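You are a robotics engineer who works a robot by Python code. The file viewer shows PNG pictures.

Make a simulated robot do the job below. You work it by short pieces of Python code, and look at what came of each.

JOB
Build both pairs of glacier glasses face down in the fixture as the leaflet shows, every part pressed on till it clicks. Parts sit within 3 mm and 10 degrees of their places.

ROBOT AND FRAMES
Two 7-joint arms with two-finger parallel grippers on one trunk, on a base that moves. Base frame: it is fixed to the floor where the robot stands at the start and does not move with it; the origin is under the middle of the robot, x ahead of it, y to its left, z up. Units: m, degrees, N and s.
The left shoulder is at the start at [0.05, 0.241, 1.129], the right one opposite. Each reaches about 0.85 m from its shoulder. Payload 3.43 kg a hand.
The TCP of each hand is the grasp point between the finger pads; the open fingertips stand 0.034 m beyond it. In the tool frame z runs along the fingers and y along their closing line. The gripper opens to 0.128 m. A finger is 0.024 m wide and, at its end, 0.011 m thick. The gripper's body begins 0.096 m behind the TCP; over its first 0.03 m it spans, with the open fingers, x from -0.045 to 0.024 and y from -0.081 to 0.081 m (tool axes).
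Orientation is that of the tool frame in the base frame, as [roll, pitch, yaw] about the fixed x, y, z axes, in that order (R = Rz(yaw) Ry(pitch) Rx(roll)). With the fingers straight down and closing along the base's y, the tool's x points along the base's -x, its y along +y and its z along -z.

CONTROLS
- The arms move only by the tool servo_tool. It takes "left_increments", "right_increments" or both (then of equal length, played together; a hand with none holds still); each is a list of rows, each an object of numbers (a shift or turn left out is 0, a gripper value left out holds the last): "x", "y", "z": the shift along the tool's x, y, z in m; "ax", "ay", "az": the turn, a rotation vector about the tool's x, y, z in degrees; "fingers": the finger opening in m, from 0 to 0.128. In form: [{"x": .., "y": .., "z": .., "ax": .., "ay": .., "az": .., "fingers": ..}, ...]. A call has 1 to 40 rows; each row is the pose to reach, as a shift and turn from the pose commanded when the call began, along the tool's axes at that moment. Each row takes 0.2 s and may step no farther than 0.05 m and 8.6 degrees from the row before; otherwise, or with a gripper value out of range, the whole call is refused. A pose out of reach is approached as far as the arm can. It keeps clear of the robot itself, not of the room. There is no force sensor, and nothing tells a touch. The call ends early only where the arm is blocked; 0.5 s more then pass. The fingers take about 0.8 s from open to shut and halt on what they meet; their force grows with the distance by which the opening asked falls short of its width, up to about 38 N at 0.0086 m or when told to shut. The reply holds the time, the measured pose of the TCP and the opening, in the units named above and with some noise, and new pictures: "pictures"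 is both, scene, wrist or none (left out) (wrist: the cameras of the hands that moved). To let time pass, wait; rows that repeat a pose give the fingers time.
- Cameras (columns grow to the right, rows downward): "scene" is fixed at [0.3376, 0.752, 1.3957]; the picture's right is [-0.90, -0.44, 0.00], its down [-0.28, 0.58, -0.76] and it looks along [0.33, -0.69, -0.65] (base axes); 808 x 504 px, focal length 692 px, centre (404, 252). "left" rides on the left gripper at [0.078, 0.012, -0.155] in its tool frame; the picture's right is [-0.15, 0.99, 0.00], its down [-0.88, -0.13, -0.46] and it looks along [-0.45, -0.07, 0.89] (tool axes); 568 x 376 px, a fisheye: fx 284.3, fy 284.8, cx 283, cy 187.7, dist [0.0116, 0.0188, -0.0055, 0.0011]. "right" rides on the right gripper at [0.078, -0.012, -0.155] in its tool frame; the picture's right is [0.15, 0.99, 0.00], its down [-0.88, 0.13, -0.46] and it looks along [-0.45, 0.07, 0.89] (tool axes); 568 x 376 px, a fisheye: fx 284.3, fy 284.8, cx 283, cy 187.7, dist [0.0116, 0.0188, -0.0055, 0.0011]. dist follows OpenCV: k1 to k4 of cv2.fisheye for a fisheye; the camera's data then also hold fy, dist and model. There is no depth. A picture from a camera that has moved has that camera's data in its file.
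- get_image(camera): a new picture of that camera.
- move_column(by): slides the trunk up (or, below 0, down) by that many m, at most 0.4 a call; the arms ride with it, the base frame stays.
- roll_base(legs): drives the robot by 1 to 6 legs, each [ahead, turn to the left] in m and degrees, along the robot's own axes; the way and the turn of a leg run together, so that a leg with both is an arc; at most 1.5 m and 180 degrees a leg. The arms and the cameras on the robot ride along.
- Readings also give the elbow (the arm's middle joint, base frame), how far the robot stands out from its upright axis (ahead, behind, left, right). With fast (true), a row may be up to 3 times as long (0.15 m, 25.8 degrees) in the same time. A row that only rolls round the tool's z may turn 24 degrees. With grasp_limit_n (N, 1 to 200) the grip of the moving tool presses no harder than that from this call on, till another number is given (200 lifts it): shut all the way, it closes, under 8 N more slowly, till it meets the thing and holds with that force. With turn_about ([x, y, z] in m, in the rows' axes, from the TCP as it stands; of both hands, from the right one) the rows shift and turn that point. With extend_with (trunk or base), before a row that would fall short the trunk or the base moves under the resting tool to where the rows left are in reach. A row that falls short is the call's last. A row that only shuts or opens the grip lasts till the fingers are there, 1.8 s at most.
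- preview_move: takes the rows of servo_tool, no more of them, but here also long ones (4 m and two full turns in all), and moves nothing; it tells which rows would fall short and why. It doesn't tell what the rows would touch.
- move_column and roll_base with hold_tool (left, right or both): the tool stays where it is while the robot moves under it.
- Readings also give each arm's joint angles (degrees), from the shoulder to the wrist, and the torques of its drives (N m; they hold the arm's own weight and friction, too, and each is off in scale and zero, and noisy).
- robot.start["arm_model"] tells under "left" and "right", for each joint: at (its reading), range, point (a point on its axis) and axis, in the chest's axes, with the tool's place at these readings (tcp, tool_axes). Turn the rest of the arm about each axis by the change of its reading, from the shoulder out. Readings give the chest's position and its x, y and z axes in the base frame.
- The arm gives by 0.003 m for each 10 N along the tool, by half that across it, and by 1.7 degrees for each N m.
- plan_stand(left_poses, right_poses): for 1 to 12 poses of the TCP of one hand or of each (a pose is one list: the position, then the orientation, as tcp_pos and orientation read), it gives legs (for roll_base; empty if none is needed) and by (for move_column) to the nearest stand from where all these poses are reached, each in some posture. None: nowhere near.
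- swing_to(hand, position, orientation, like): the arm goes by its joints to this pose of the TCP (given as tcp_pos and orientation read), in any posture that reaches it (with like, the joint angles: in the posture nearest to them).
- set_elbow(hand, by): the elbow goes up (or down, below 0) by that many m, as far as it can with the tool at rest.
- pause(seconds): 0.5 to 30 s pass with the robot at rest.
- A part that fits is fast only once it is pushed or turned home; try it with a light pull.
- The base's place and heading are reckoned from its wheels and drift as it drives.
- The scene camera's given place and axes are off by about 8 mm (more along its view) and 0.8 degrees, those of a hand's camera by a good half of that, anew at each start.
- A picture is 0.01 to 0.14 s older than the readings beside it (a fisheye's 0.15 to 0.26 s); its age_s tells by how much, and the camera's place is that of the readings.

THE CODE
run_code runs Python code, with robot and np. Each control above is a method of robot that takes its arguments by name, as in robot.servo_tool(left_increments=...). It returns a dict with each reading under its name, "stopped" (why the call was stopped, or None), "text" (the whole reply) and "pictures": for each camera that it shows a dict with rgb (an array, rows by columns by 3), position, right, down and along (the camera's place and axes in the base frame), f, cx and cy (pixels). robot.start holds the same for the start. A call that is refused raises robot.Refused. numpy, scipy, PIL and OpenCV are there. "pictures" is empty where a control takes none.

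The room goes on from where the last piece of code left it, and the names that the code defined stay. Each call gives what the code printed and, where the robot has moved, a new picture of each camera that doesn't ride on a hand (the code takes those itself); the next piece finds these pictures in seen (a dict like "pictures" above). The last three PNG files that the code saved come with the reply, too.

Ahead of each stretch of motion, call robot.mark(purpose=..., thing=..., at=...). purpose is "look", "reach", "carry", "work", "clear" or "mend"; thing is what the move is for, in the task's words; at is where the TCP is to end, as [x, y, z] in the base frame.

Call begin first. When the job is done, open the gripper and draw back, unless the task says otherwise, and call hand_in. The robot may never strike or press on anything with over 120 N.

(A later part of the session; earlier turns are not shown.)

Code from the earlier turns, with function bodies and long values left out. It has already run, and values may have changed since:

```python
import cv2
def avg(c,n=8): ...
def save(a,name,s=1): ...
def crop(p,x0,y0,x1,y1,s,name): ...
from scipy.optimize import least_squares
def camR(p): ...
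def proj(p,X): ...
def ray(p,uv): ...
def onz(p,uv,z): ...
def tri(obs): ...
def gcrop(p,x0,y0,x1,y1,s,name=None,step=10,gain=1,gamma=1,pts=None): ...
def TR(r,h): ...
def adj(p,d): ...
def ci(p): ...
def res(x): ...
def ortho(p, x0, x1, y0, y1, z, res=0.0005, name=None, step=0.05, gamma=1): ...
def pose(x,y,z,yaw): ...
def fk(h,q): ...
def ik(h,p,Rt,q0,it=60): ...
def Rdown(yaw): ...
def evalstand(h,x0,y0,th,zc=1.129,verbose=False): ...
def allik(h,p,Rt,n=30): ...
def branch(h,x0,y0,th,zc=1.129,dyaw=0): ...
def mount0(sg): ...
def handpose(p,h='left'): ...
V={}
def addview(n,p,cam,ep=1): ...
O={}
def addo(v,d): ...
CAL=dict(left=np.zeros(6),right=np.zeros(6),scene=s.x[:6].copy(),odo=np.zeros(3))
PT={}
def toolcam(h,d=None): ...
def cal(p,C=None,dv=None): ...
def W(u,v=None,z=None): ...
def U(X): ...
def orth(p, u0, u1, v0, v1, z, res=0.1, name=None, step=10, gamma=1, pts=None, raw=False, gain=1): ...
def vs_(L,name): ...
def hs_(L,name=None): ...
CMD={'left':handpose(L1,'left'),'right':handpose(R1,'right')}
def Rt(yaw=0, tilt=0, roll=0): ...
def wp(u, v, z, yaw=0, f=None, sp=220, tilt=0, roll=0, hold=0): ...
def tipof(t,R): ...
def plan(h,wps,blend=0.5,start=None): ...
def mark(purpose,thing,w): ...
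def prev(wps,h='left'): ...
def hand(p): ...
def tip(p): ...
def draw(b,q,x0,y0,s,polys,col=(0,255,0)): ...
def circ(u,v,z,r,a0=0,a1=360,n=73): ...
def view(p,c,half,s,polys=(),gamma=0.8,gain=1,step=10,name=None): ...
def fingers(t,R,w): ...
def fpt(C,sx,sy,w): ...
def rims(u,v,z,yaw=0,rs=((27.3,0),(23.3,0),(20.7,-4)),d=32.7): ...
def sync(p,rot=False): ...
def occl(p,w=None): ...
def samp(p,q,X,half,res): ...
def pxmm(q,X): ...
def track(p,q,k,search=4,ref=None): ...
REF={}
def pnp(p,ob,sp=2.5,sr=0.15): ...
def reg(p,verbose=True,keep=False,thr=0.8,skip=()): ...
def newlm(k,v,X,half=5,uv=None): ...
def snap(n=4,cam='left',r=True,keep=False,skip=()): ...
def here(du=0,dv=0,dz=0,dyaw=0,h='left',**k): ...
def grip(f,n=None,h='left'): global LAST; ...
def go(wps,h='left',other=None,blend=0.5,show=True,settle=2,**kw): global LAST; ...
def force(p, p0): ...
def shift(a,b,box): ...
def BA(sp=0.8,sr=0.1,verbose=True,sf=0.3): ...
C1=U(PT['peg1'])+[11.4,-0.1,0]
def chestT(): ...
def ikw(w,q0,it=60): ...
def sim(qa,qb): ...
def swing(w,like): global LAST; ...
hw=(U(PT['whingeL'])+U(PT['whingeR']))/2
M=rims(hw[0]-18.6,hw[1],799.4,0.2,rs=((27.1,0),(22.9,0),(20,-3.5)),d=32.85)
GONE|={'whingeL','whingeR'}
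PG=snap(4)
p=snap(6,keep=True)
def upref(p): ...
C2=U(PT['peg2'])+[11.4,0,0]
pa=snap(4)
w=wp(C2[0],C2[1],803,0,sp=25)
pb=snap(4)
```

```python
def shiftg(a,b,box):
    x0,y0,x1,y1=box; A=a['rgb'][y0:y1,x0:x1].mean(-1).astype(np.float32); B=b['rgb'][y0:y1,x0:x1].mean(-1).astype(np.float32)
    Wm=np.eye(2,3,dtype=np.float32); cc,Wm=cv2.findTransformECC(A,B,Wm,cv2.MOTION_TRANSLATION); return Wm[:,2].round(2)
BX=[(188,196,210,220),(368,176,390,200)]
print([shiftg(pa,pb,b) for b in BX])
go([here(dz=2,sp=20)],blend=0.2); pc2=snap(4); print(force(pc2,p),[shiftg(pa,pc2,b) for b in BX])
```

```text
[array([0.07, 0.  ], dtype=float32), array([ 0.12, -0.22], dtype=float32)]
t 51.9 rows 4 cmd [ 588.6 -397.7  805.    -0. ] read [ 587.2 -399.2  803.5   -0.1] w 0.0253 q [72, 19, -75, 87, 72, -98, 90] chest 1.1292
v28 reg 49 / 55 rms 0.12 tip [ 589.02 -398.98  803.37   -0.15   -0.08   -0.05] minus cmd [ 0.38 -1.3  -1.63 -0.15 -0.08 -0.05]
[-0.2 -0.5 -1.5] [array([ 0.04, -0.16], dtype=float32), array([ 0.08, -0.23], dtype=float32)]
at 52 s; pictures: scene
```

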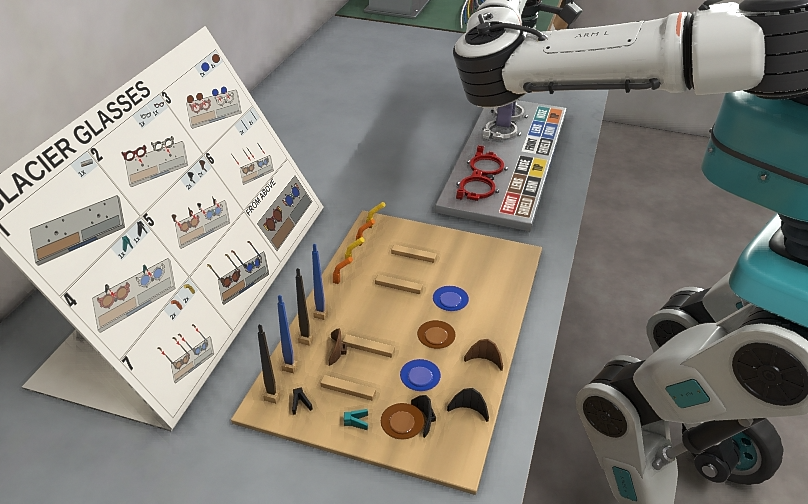

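```python
sync(pc2)
w=wp(C2[0],C2[1],798.5,0,sp=15); mark("carry","white front",w)
go([w],blend=0.2,settle=1)
mark("clear","white front",w); grip(42,38)
PW=snap(6,keep=True)
from scipy.ndimage import map_coordinates
def bsamples(q,pieces,ds=1.5):
    H=[];S=[]
    for P_ in pieces:
        uv=proj(q,P_); h=cv2.convexHull(uv.astype(np.float32),returnPoints=False).ravel(); H.append((uv,h))
    for n,(uv,h) in enumerate(H):
        c=uv[h].mean(0); acc=ds/2
        for i,j in zip(h,np.roll(h,-1)):
            e=uv[j]-uv[i]; L=np.linalg.norm(e)
            if L<1e-6: continue
            nr=np.array([e[1],-e[0]])/L; nr*=np.sign(nr@(uv[i]-c))
            while acc<L:
                a=acc/L; x=uv[i]+a*e; acc+=ds
                if any(m!=n and (cv2.pointPolygonTest(u2[h2].astype(np.float32),tuple(map(float,x+nr*0.3)),False)>=0 or cv2.pointPolygonTest(u2[h2].astype(np.float32),tuple(map(float,x+nr*1.5)),False)>=0) for m,(u2,h2) in enumerate(H)): continue
                S.append((n,i,j,a,nr[0],nr[1]))
            acc-=L
    return np.array(S).reshape(-1,6)
def spts(q,pieces,S):
    off=np.r_[0,np.cumsum([len(P_) for P_ in pieces])]; A=np.vstack(pieces); n,i,j=S[:,:3].astype(int).T; a=S[:,3:4]
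    return proj(q,A[off[n]+i]*(1-a)+A[off[n]+j]*a)
def edges(p,x,nr,rng=2.0,feat=None):
    if 'occ' not in p: p['occ']=occl(p); p['f32']=p['rgb'].astype(np.float32)
    s=np.arange(-rng-0.75,rng+0.76,0.25); uv=(x[:,None]+nr[:,None]*s[None,:,None]).astype(np.float32)
    I=cv2.remap(p['f32'],uv[...,0],uv[...,1],cv2.INTER_CUBIC,borderMode=cv2.BORDER_REPLICATE); oc=cv2.remap(p['occ'],uv[...,0],uv[...,1],cv2.INTER_NEAREST,borderValue=1).any(1)
    if feat is None: G=np.linalg.norm(I[:,4:]-I[:,:-4],axis=-1)
    else: F=feat(I); G=F[:,:-4]-F[:,4:]
    s=s[2:-2]; k=G[:,1:-1].argmax(1)+1; r=np.arange(len(k)); g0,g1,g2=G[r,k-1],G[r,k],G[r,k+1]
    ok=(g1>=g0)&(g1>=g2)&~oc; d=s[k]+0.25*np.clip((g0-g2)/(2*(g0-2*g1+g2)-1e-9),-1,1)
    return d,np.where(ok,g1,0)
def silfit(views,model,x0,free,feat=None,thr=12,prior=None,rngs=(3,2,1.5,1.2),verbose=True,cams=None,ds=1.5,mask=None):
    x=dict(x0); qs=cams or [cal(p) for p in views]
    for rg in rngs:
        D=[]
        for p,q in zip(views,qs):
            pcs=model(x); S=bsamples(q,pcs,ds)
            if not len(S): D.append(None); continue
            xy=spts(q,pcs,S); d,g=edges(p,xy,S[:,4:],rg,feat); ok=g>thr
            if mask: ok&=mask(p,xy)
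            D.append((S[ok],xy[ok]+S[ok,4:]*d[ok,None]) if ok.any() else None)
        def f(y):
            xx=dict(x); xx.update(zip(free,y)); pcs=model(xx)
            r=[((spts(q,pcs,D_[0])-D_[1])*D_[0][:,4:]).sum(1)/0.25 for q,D_ in zip(qs,D) if D_]
            r.append([(xx[k]-x0[k])/(prior or {}).get(k,10) for k in free]); return np.concatenate(r)
        s=least_squares(f,[x[k] for k in free],loss='cauchy',f_scale=1.2,max_nfev=8,diff_step=None); x.update(zip(free,map(float,s.x)))
    if verbose:
        sd=np.sqrt(np.diag(np.linalg.inv(s.jac.T@s.jac)))
        print({k:'%.2f(%.2f)'%(x[k],2*e) for k,e in zip(free,sd)},'n',[0 if d is None else len(d[0]) for d in D],'med %.2f'%(np.median(np.abs(s.fun))*0.25))
    return x
def outl(p,pieces,c=None,half=30,s=10,q=None,gamma=0.7,gain=1,step=10,wire=False):
    q=q or cal(p); uv=proj(q,np.vstack(pieces)); c=(uv.min(0)+uv.max(0))/2 if c is None else c; hx,hy=(half,half) if np.isscalar(half) else half
    x0,y0=round(c[0]-hx),round(c[1]-hy); b=gcrop(p,x0,y0,x0+2*hx,y0+2*hy,s,None,step,gain,gamma)
    S=bsamples(q,pieces,1.0)
    if len(S):
        for x in spts(q,pieces,S): cv2.circle(b,(int(round((x[0]-x0)*s*16)),int(round((x[1]-y0)*s*16))),14,(0,255,0),-1,cv2.LINE_AA,4)
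    return b
def lensM(x): return [np.vstack([circ(x['u'],x['v'],x['z'],x['R'],0,354,60),circ(x['u'],x['v'],x['z']-x['t'],x['R'],0,354,60)])]
LENS={}
for k in ['lens_b1','lens_br1','lens_b2','lens_br2']:
    c=U(PT[k]); vs=[V[n] for n in ['v1','v3','v5','v21','v23','S']]
    LENS[k]=silfit(vs,lensM,dict(u=c[0],v=c[1],z=c[2]+1.5,R=22.3,t=3),['u','v','z','R','t'])
hs_([outl(V[n],lensM(LENS['lens_br1']),half=42,s=7) for n in ['v5','v23','S']],'a.png');
```

```text
t 52.8 rows 4 cmd [ 588.6 -397.7  798.5   -0. ] read [ 586.8 -396.4  799.5   -0.1] w 0.0253 q [71, 20, -75, 87, 72, -97, 90] chest 1.1293
t 53.4 w 0.0425 
v29 reg 49 / 55 rms 0.13 tip [ 588.13 -396.4   799.98   -0.15   -0.04   -0.05] minus cmd [-0.51  1.28  1.48 -0.15 -0.04 -0.05]
{'u': '565.24(0.03)', 'v': '63.76(0.03)', 'z': '795.35(0.11)', 'R': '22.83(0.03)', 't': '0.68(0.21)'} n [123, 146, 147, 86, 110, 65] med 0.10
{'u': '565.31(0.03)', 'v': '129.82(0.03)', 'z': '795.58(0.11)', 'R': '22.84(0.04)', 't': '1.15(0.27)'} n [113, 131, 131, 96, 133, 71] med 0.11
{'u': '565.38(0.03)', 'v': '195.78(0.04)', 'z': '795.59(0.09)', 'R': '22.73(0.03)', 't': '1.04(0.16)'} n [98, 109, 109, 101, 147, 76] med 0.11
{'u': '565.40(0.04)', 'v': '261.58(0.05)', 'z': '795.74(0.14)', 'R': '22.77(0.04)', 't': '1.08(0.22)'} n [68, 48, 45, 97, 143, 84] med 0.11
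at 53 s; pictures: scene, a.png
```

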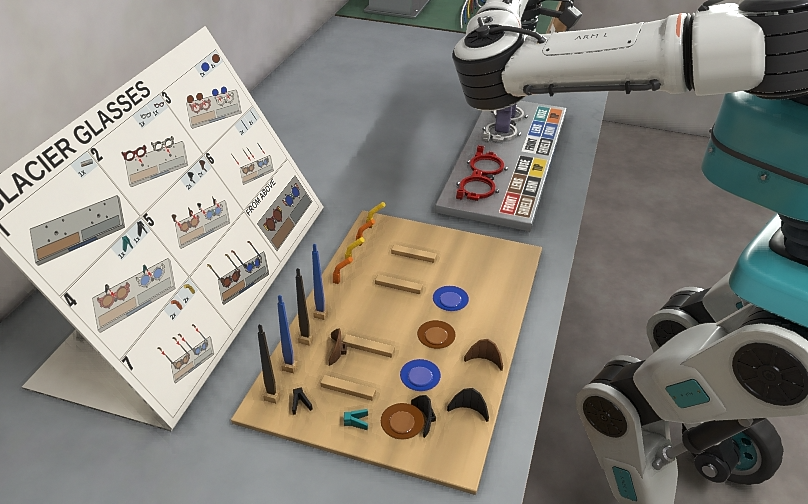

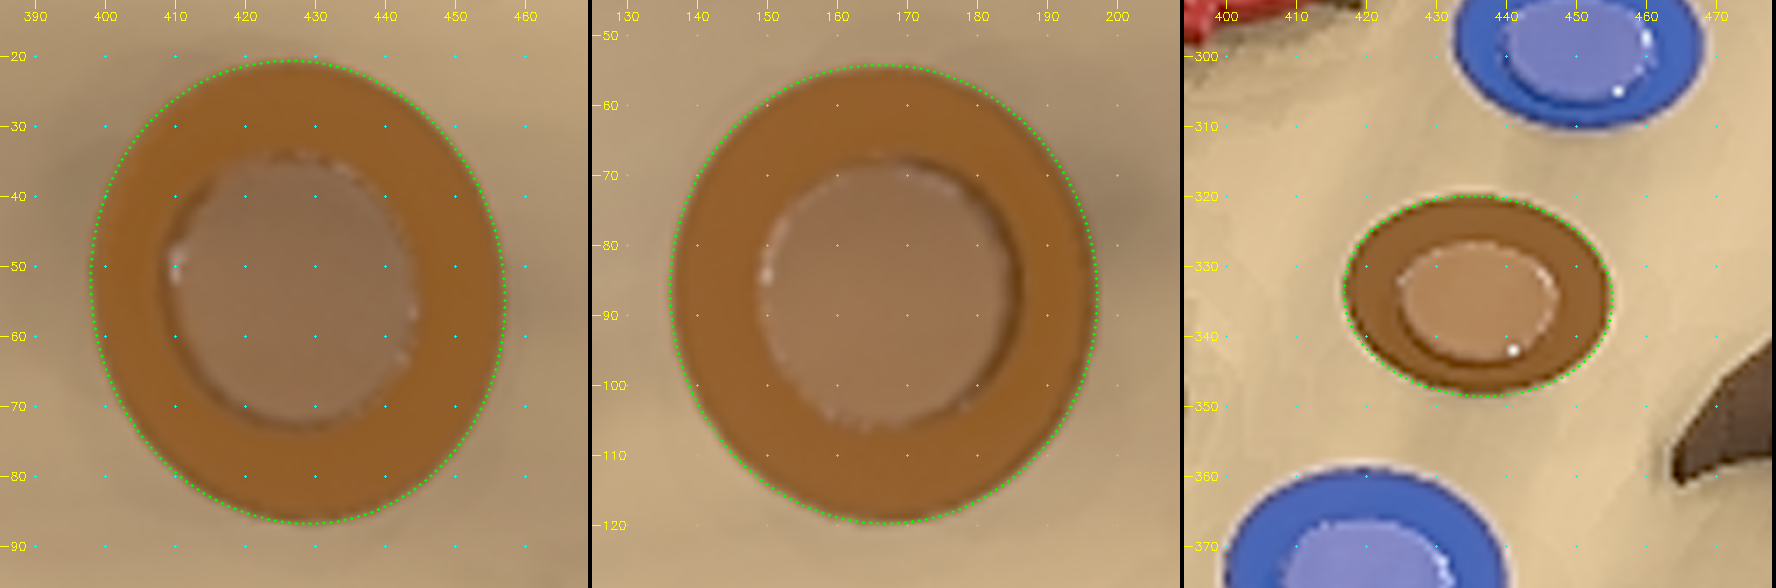

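```python
vs=[V[n] for n in ['v1','v3','v5','v21','v23','S']]
for k in ['lens_b1','lens_br1','lens_b2']:
    x=LENS[k]; silfit(vs,lambda x:[circ(x['u'],x['v'],x['z'],x['R'],0,354,60)],dict(u=x['u'],v=x['v'],z=794,R=13.3),['u','v','z','R'],feat=lambda I:I.sum(-1),thr=8,rngs=(2,1.5,1.2))
def F2W(x,P_):
    a=np.radians(x['yaw']); P_=np.asarray(P_,float); return W(x['u']+P_[...,0]*np.cos(a)-P_[...,1]*np.sin(a),x['v']+P_[...,0]*np.sin(a)+P_[...,1]*np.cos(a),x['z']+P_[...,2])
def box(u0,u1,v0,v1,z0,z1): return np.array([[a,b,c] for a in(u0,u1) for b in(v0,v1) for c in(z0,z1)],float)
def cyl(u,v,z0,z1,r,n=48):
    a=np.linspace(0,2*np.pi,n,endpoint=False); return np.vstack([np.c_[u+r*np.cos(a),v+r*np.sin(a),0*a+z] for z in(z0,z1)])
FG=dict(d=33,R=27.1,t=6,hu=18.6,hv=66.1,ha=5,hb=4,hz=15,lv=65.8,lu=8.7,b0=2.5,b1=15.8,eu=4.6)
def frontM(x):
    L=[]
    for s in(-1,1):
        L+=[cyl(0,s*x['d'],0,x['t'],x['R']),box(x['hu']-x['ha'],x['hu']+x['ha'],s*(x['hv']-x['hb']),s*(x['hv']+x['hb']),0,x['hz']),box(-x['lu'],x['lu'],s*55,s*x['lv'],0,x['t']),box(x['hu']-x['eu'],x['hu']+x['eu'],s*48,s*66,0,x['t'])]
    L.append(box(x['b0'],x['b1'],-14,14,0,x['t'])); return [F2W(x,P_) for P_ in L]
red=lambda I:I[...,0]-I[...,1]
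vs=[V[n] for n in ['v1','v3','L1','S','v7']][:4]
xr=silfit(vs,frontM,dict(FG,u=637,v=21.3,z=793.3,yaw=0),['u','v','z','yaw']+list(FG),feat=red,thr=25)
hs_([outl(V['v3'],frontM(xr),half=(100,50),s=6),outl(V['S'],frontM(xr),half=(40,42),s=7)],'a.png');
```

```text
{'u': '565.06(0.05)', 'v': '63.45(0.06)', 'z': '793.70(0.17)', 'R': '12.86(0.04)'} n [64, 73, 72, 48, 49, 34] med 0.26
{'u': '565.18(0.05)', 'v': '129.62(0.08)', 'z': '793.00(0.16)', 'R': '12.93(0.04)'} n [55, 62, 62, 54, 68, 40] med 0.28
{'u': '565.08(0.08)', 'v': '195.53(0.08)', 'z': '793.96(0.14)', 'R': '13.00(0.06)'} n [54, 53, 54, 57, 82, 43] med 0.33
{'u': '637.08(0.09)', 'v': '21.49(0.05)', 'z': '797.77(0.53)', 'yaw': '-0.01(0.08)', 'd': '33.00(0.07)', 'R': '26.93(0.06)', 't': '2.23(0.60)', 'hu': '18.82(0.33)', 'hv': '111.94(954532244.88)', 'ha': '3.55(20.44)', 'hb': '-46.87(943561918.64)', 'hz': '14.45(20.06)', 'lv': '65.55(0.12)', 'lu': '8.62(0.22)', 'b0': '1.74(0.48)', 'b1': '15.43(0.16)', 'eu': '4.97(0.33)'} n [184, 116, 126, 99] med 0.15
at 53 s; pictures: a.png
```

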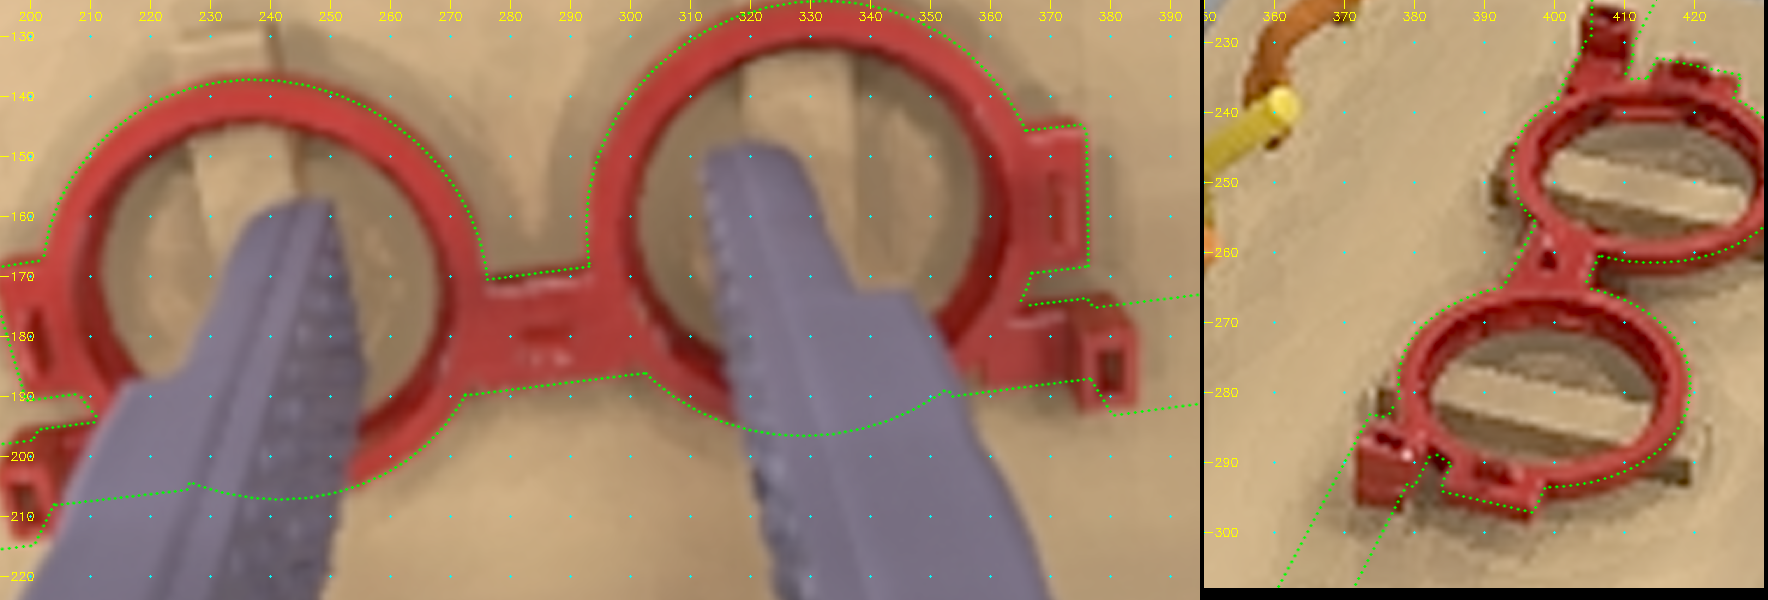

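```python
def silfit(views,model,x0,free,feat=None,thr=12,prior=None,rngs=(3,2,1.5,1.2),verbose=True,cams=None,ds=1.5,mask=None,sig=0.25):
    x=dict(x0); qs=cams or [cal(p) for p in views]; pr=np.array([(prior or {}).get(k,3) for k in free],float); y0=np.array([x0[k] for k in free],float)
    for rg in rngs:
        D=[]; pcs=model(x)
        for p,q in zip(views,qs):
            S=bsamples(q,pcs,ds)
            if not len(S): D.append(None); continue
            xy=spts(q,pcs,S); d,g=edges(p,xy,S[:,4:],rg,feat); ok=g>thr
            if mask: ok&=mask(p,xy)
            D.append((S[ok],xy[ok]+S[ok,4:]*d[ok,None]) if ok.any() else None)
        def f(y):
            xx=dict(x); xx.update(zip(free,y)); pcs=model(xx)
            return np.concatenate([((spts(q,pcs,D_[0])-D_[1])*D_[0][:,4:]).sum(1)/sig for q,D_ in zip(qs,D) if D_])
        y=np.array([x[k] for k in free],float); r=f(y); J=np.array([(f(y+1e-3*e)-r)/1e-3 for e in np.eye(len(y))]).T; dy=np.zeros(len(y))
        for it in range(8):
            rr=r+J@dy; w=1/(1+(rr/(1.2*(1+rg*2/(it+1)**2)))**2); H=J.T@(J*w[:,None])+np.diag(4/pr**2)
            dy=np.linalg.solve(H,-J.T@(w*r)-4*(y-y0)/pr**2)
        x.update(zip(free,map(float,y+dy)))
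    if verbose:
        sd=np.sqrt(np.diag(np.linalg.inv(H)))
        print(' '.join('%s=%.2f(%.2f)'%(k,x[k],2*e) for k,e in zip(free,sd)),'n',[0 if d is None else len(d[0]) for d in D],'med %.2f'%(np.median(np.abs(rr))*sig))
    return x
red=lambda I:255*(I[...,0]-I[...,1])/(I[...,0]+I[...,1]+10)
xr=silfit(vs,frontM,dict(FG,u=637,v=21.3,z=793.5,yaw=0),['u','v','z','yaw']+list(FG),feat=red,thr=25,prior=dict(z=0.3))
a=hs_([outl(V['v3'],frontM(xr),half=(100,50),s=6),outl(V['S'],frontM(xr),half=(40,42),s=7)])
FG={k:xr[k] for k in FG}
S6=snap(6,'scene')
F1=silfit([V['v25'],V['v27'],PW,S6],frontM,dict(FG,u=C1[0],v=C1[1],z=795.8,yaw=0),['u','v','z','yaw'],feat=red,thr=25)
b=hs_([outl(PW,frontM(F1),half=(75,50),s=7),outl(S6,frontM(F1),half=(40,35),s=9)]); vs_([a,b],'a.png')
xh=silfit([V['v18']],frontM,dict(FG,u=C1[0],v=C1[1],z=795.8,yaw=0),['u','v','z','yaw'],feat=red,thr=25); reg(V['v18']);
xh=silfit([V['v18']],frontM,dict(FG,u=C1[0],v=C1[1],z=795.8,yaw=0),['u','v','z','yaw'],feat=red,thr=25)
reg(V['v15']); xh=silfit([V['v15']],frontM,dict(FG,u=C1[0],v=C1[1],z=795.8,yaw=0),['u','v','z','yaw'],feat=red,thr=25)
```

```text
u=637.33(0.06) v=21.54(0.03) z=794.13(0.14) yaw=0.00(0.04) d=33.06(0.04) R=26.64(0.05) t=5.64(0.24) hu=19.29(0.09) hv=66.11(0.13) ha=4.28(0.10) hb=3.59(0.12) hz=13.19(0.34) lv=65.47(0.08) lu=8.34(0.08) b0=2.46(0.12) b1=15.16(0.10) eu=4.24(0.11) n [252, 290, 172, 173] med 0.18
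u=589.07(0.04) v=-217.54(0.07) z=796.93(0.08) yaw=0.02(0.03) n [277, 279, 278, 131] med 0.20
u=588.99(0.06) v=-218.68(0.04) z=796.85(0.14) yaw=0.04(0.04) n [303] med 0.17
v18 reg 53 / 56 rms 0.11 tip [ 587.84 -218.66  800.71   -0.09    0.04    0.07] minus cmd [-1.21 -0.35 -0.29 -0.09  0.04  0.07]
u=588.76(0.06) v=-218.76(0.04) z=796.69(0.14) yaw=0.03(0.04) n [303] med 0.17
v15 reg 52 / 55 rms 0.11 tip [ 588.17 -218.18  798.5    -0.09    0.02    0.02] minus cmd [-0.88  0.13 13.5  -0.09  0.02  0.02]
u=588.92(0.06) v=-218.27(0.04) z=796.82(0.13) yaw=-0.02(0.05) n [315] med 0.21
at 53 s; pictures: a.png
```

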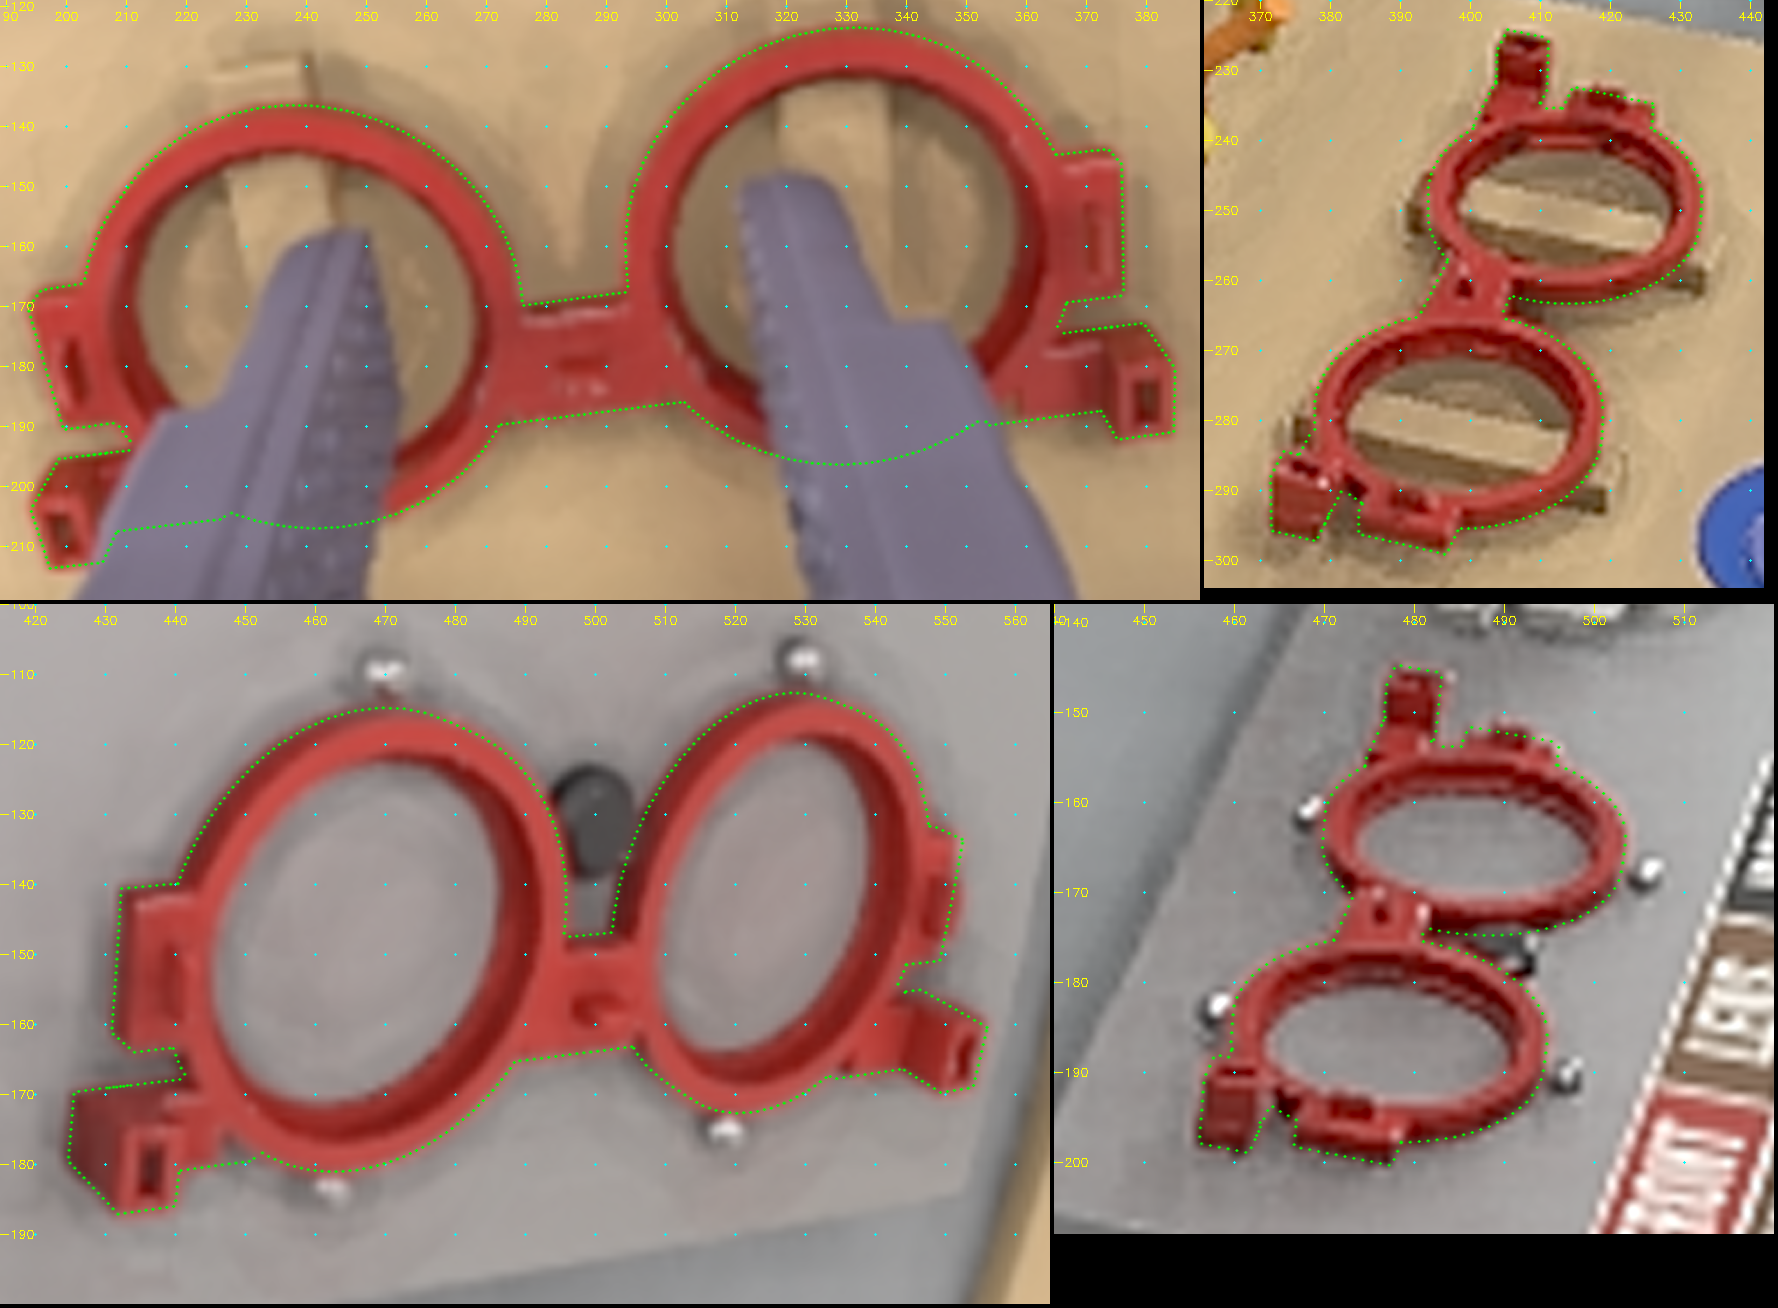

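```python
TOFF=np.array([-0.85,-0.1,2.2])*1e-3
def hand(p):
    q=cal(p); tc=toolcam(p['cam']); R=camR(q)@camR(tc).T; return q['position']-R@tc['position']+(R@TOFF if p['cam']=='left' else 0),R
sync(PW); print(tipof(*CMD['left']))
a=hs_([view(V[n],(543,243,795),h,s,gamma=0.45) for n,h,s in [('v23',(45,35),6.5),('v5',(35,30),7.5),('S',(30,30),8)]])
b=hs_([view(V['S'],(503,192,795),(70,45),7,gamma=0.5),view(V['L0'],(510,210,795),(50,35),7,gamma=0.5)])
vs_([a,b],'a.png'); save(V['v23']['rgb'],'b.png',3)
```

```text
[ 588.9768 -396.505   797.7788   -0.       -0.        0.    ]
at 53 s; pictures: a.png, b.png
```

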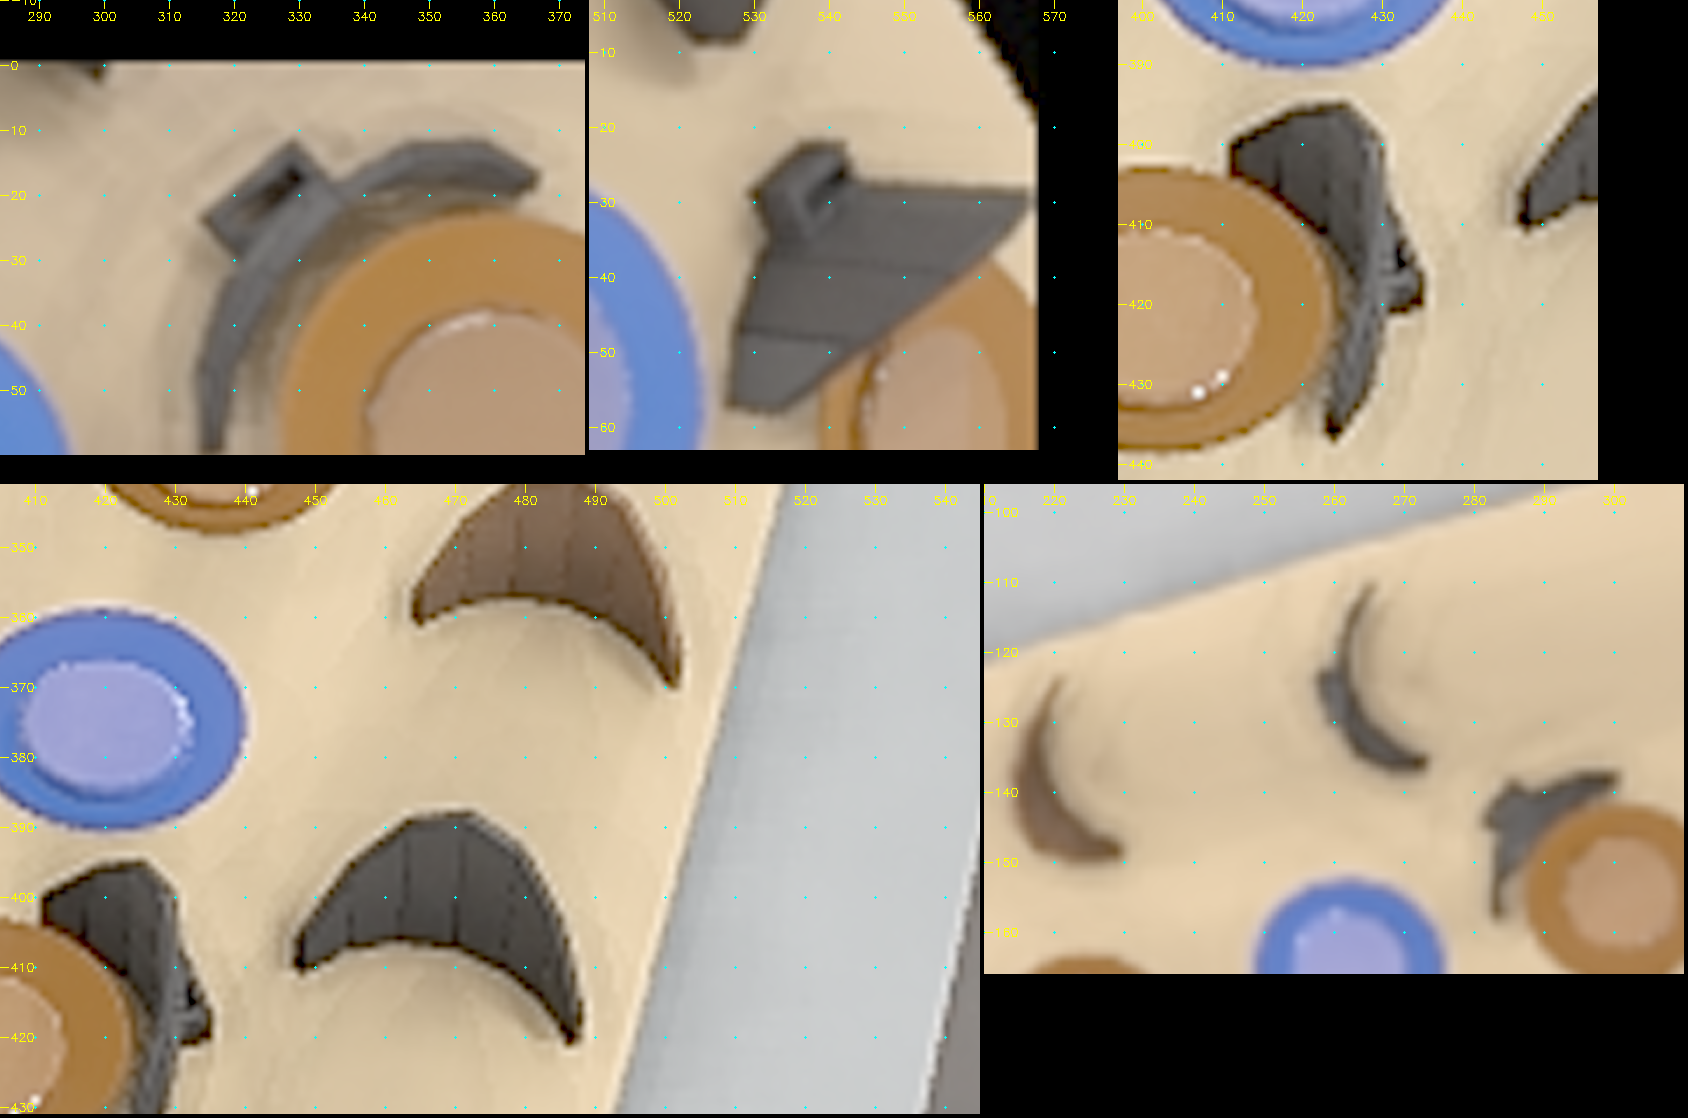

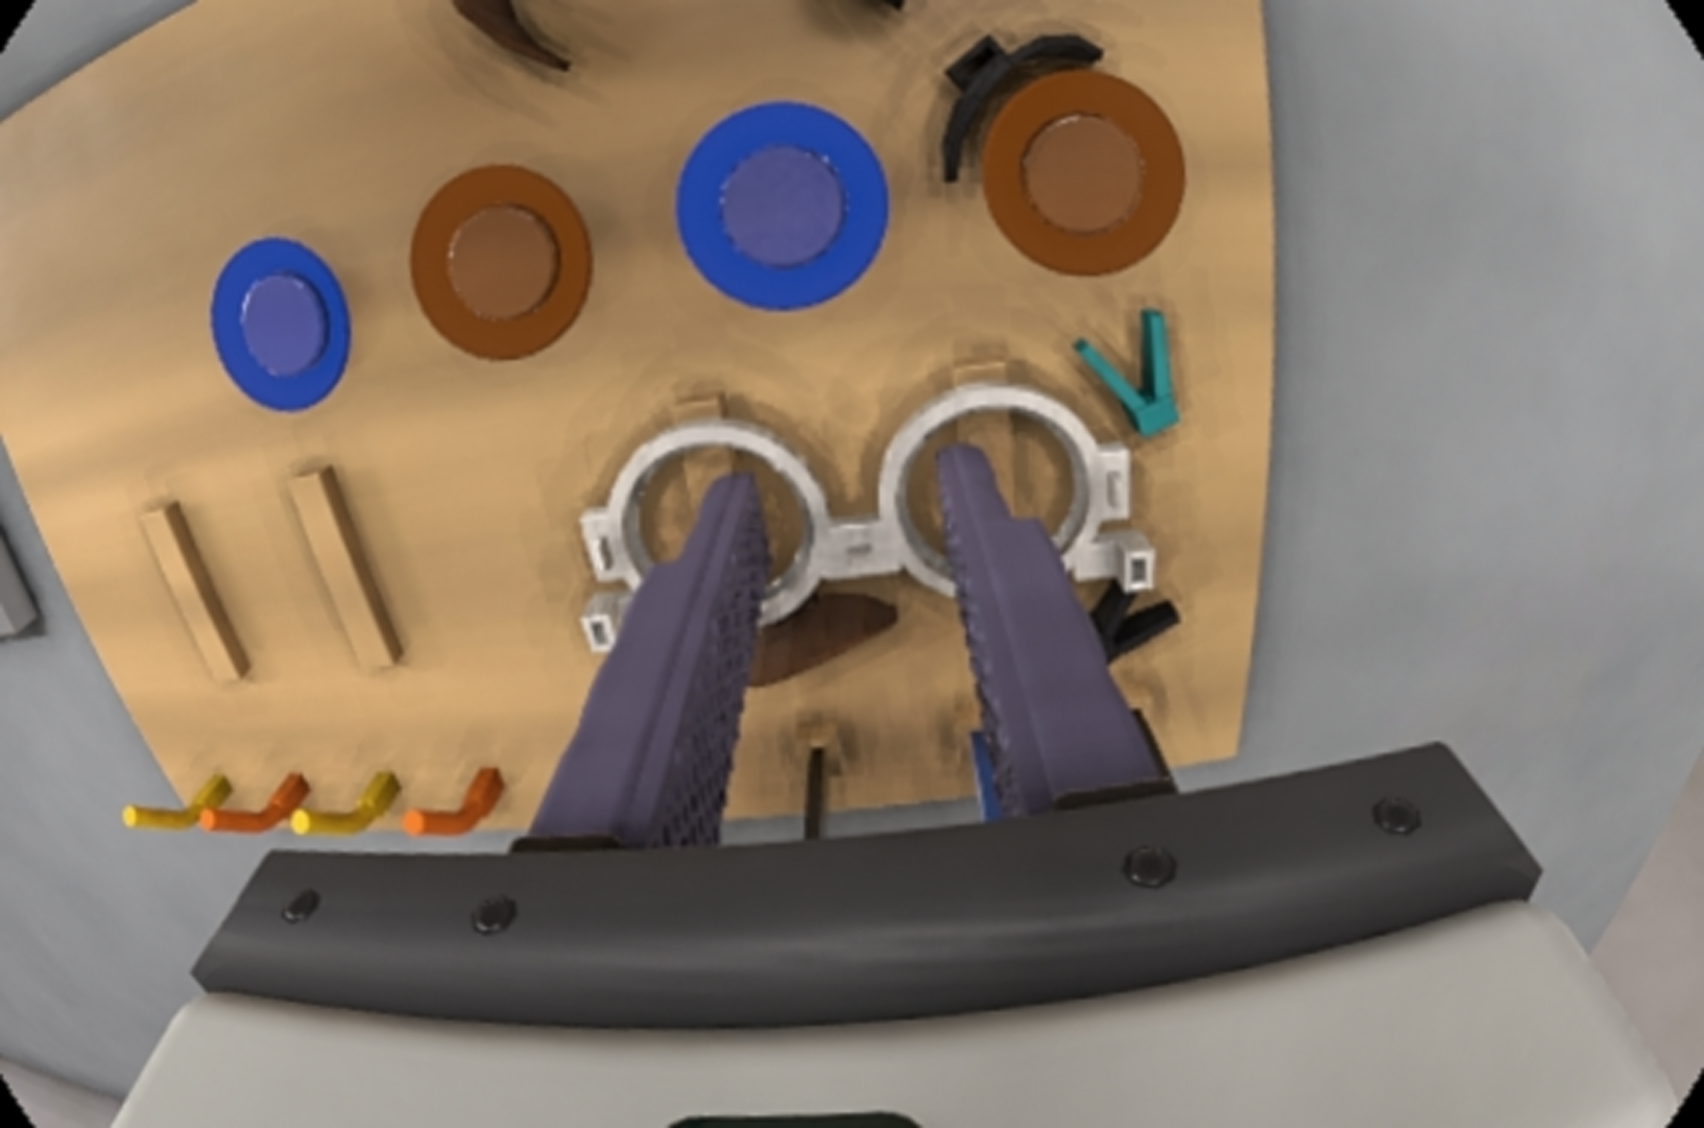

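```python
SG_=dict(R=26,th=2,A=55,h0=26,h1=22,h2=15,h3=7,rc=6,cw=6.5,ch=5,lean=0)
def shieldL(x):
    # origin: middle of the shell's centre facet at its foot; +x: the convex side
    a=np.radians(np.linspace(-x['A'],x['A'],8)); hs=[x['h3'],x['h2'],x['h1'],x['h0']]; hs=hs+hs[::-1]; L=[]; x0=x['R']*np.cos(a[3])
    for i in range(7):
        L.append(np.array([[(r+x['lean']*z/26)*np.cos(a[j])-x0,(r+x['lean']*z/26)*np.sin(a[j]),z] for j in(i,i+1) for r in(x['R']-x['th']/2,x['R']+x['th']/2) for z in(0,hs[j])]))
    L.append(box(0,x['rc'],-x['cw'],x['cw'],0,x['ch'])); return L
def shieldM(x): return [F2W(x,P_) for P_ in shieldL(x)]
dark=lambda I:-I.sum(-1)/3
ZT=785.6
SH={'k1':dict(u=543.5,v=243,yaw=-143),'k2':dict(u=508,v=213,yaw=-85),'b1':dict(u=508,v=142,yaw=-85),'b2':dict(u=668,v=189,yaw=-165)}
def showfit(M,names,half=32,s=7,gamma=0.55): return hs_([outl(V[n] if isinstance(n,str) else n,M,half=half,s=s,gamma=gamma) for n in names])
vs_([showfit(shieldM(dict(SG_,z=ZT,**SH[k])),ns,30,6) for k,ns in [('k1',['v23','v5',S6,'v21']),('k2',['L0',S6,'R0']),('b1',['L0',S6,'R0']),('b2',['v21',S6,'v5'])]],'a.png')
```

```text
at 53 s; pictures: a.png
```

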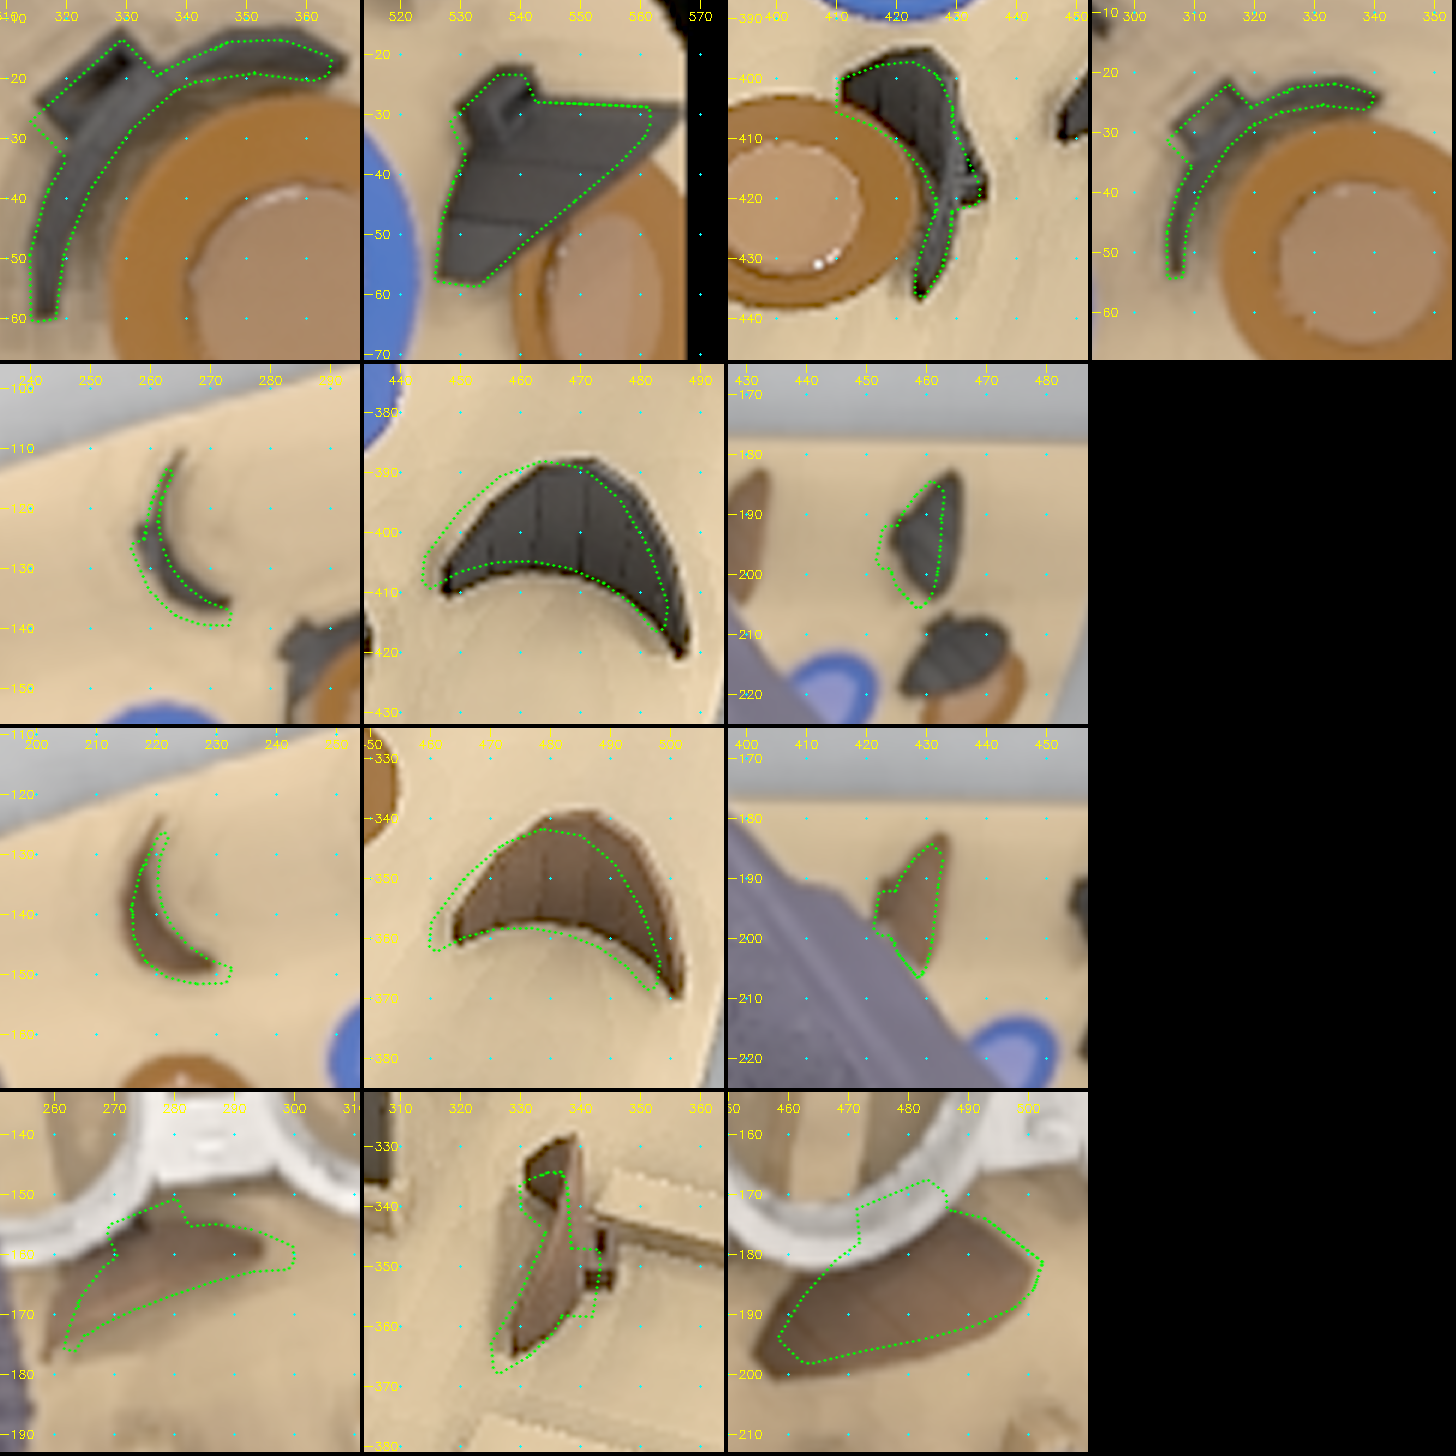

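```python
SG_.update(h0=30,h1=24,h2=16,h3=8)
x=silfit([V[n] for n in['v23','v5','v21','v1','v3']]+[S6],shieldM,dict(SG_,z=ZT,u=543,v=243.3,yaw=-143),['u','v','yaw']+list(SG_),feat=dark,thr=10,rngs=(3,2,1.5,1.2,1.2),ds=1)
SG_={k:x[k] for k in SG_}; SH['k1']=x
for k,g,vs in [('k2',dict(u=504,v=215,yaw=-85),[V['L0'],S6,V['R0'],V['v21']]),('b1',dict(u=504,v=140,yaw=-85),[V['L0'],S6,V['R0'],V['v21'],V['v23']]),('b2',dict(u=668.5,v=183,yaw=-160),[V['v21'],S6,V['v5'],V['L1'],V['L0'],V['v1']])]:
    SH[k]=silfit(vs,shieldM,dict(SG_,z=ZT,**g),['u','v','yaw'],feat=dark,thr=10,rngs=(3,2,1.5,1.2),ds=1,prior=dict(yaw=10))
vs_([showfit(shieldM(SH[k]),ns,30,6) for k,ns in [('k1',['v23','v5',S6,'v21']),('k2',['L0',S6,'R0']),('b1',['L0',S6,'R0']),('b2',['v21',S6,'v5'])]],'a.png')
x=LENS['lens_br2']; P_=U(np.vstack(shieldM(SH['k1'])))-[x['u'],x['v'],0]
print('shield azimuths',np.degrees(np.arctan2(P_[:,1],P_[:,0]))[[0,2,50,54]]%360,np.hypot(P_[:,0],P_[:,1]).min())
for psi in(40,45,50,55):
    a=np.radians(psi); lat=P_[:,0]*np.cos(a)+P_[:,1]*np.sin(a); print(psi,'lateral clearance',(np.abs(lat).min()-12).round(1))
```

```text
u=542.14(0.07) v=243.32(0.06) yaw=-144.64(0.13) R=25.25(0.16) th=2.12(0.08) A=59.64(0.44) h0=31.32(0.22) h1=26.77(0.18) h2=18.27(0.22) h3=8.09(0.28) rc=6.66(0.09) cw=5.94(0.07) ch=7.05(0.22) lean=-0.04(0.07) n [148, 131, 97, 138, 128, 118] med 0.14
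u=502.59(0.11) v=215.04(0.07) yaw=-89.77(0.34) n [88, 127, 66, 38] med 0.21
u=502.60(0.09) v=140.27(0.05) yaw=-89.94(0.27) n [85, 117, 71, 73, 84] med 0.18
u=666.97(0.04) v=182.97(0.07) yaw=-160.36(0.17) n [55, 102, 121, 70, 55, 106] med 0.19
shield azimuths [166.179  165.3834 254.1525 268.8466] 25.679265889300876
40 lateral clearance 3.2
45 lateral clearance 1.3
50 lateral clearance -0.7
55 lateral clearance -2.7
at 53 s; pictures: a.png
```

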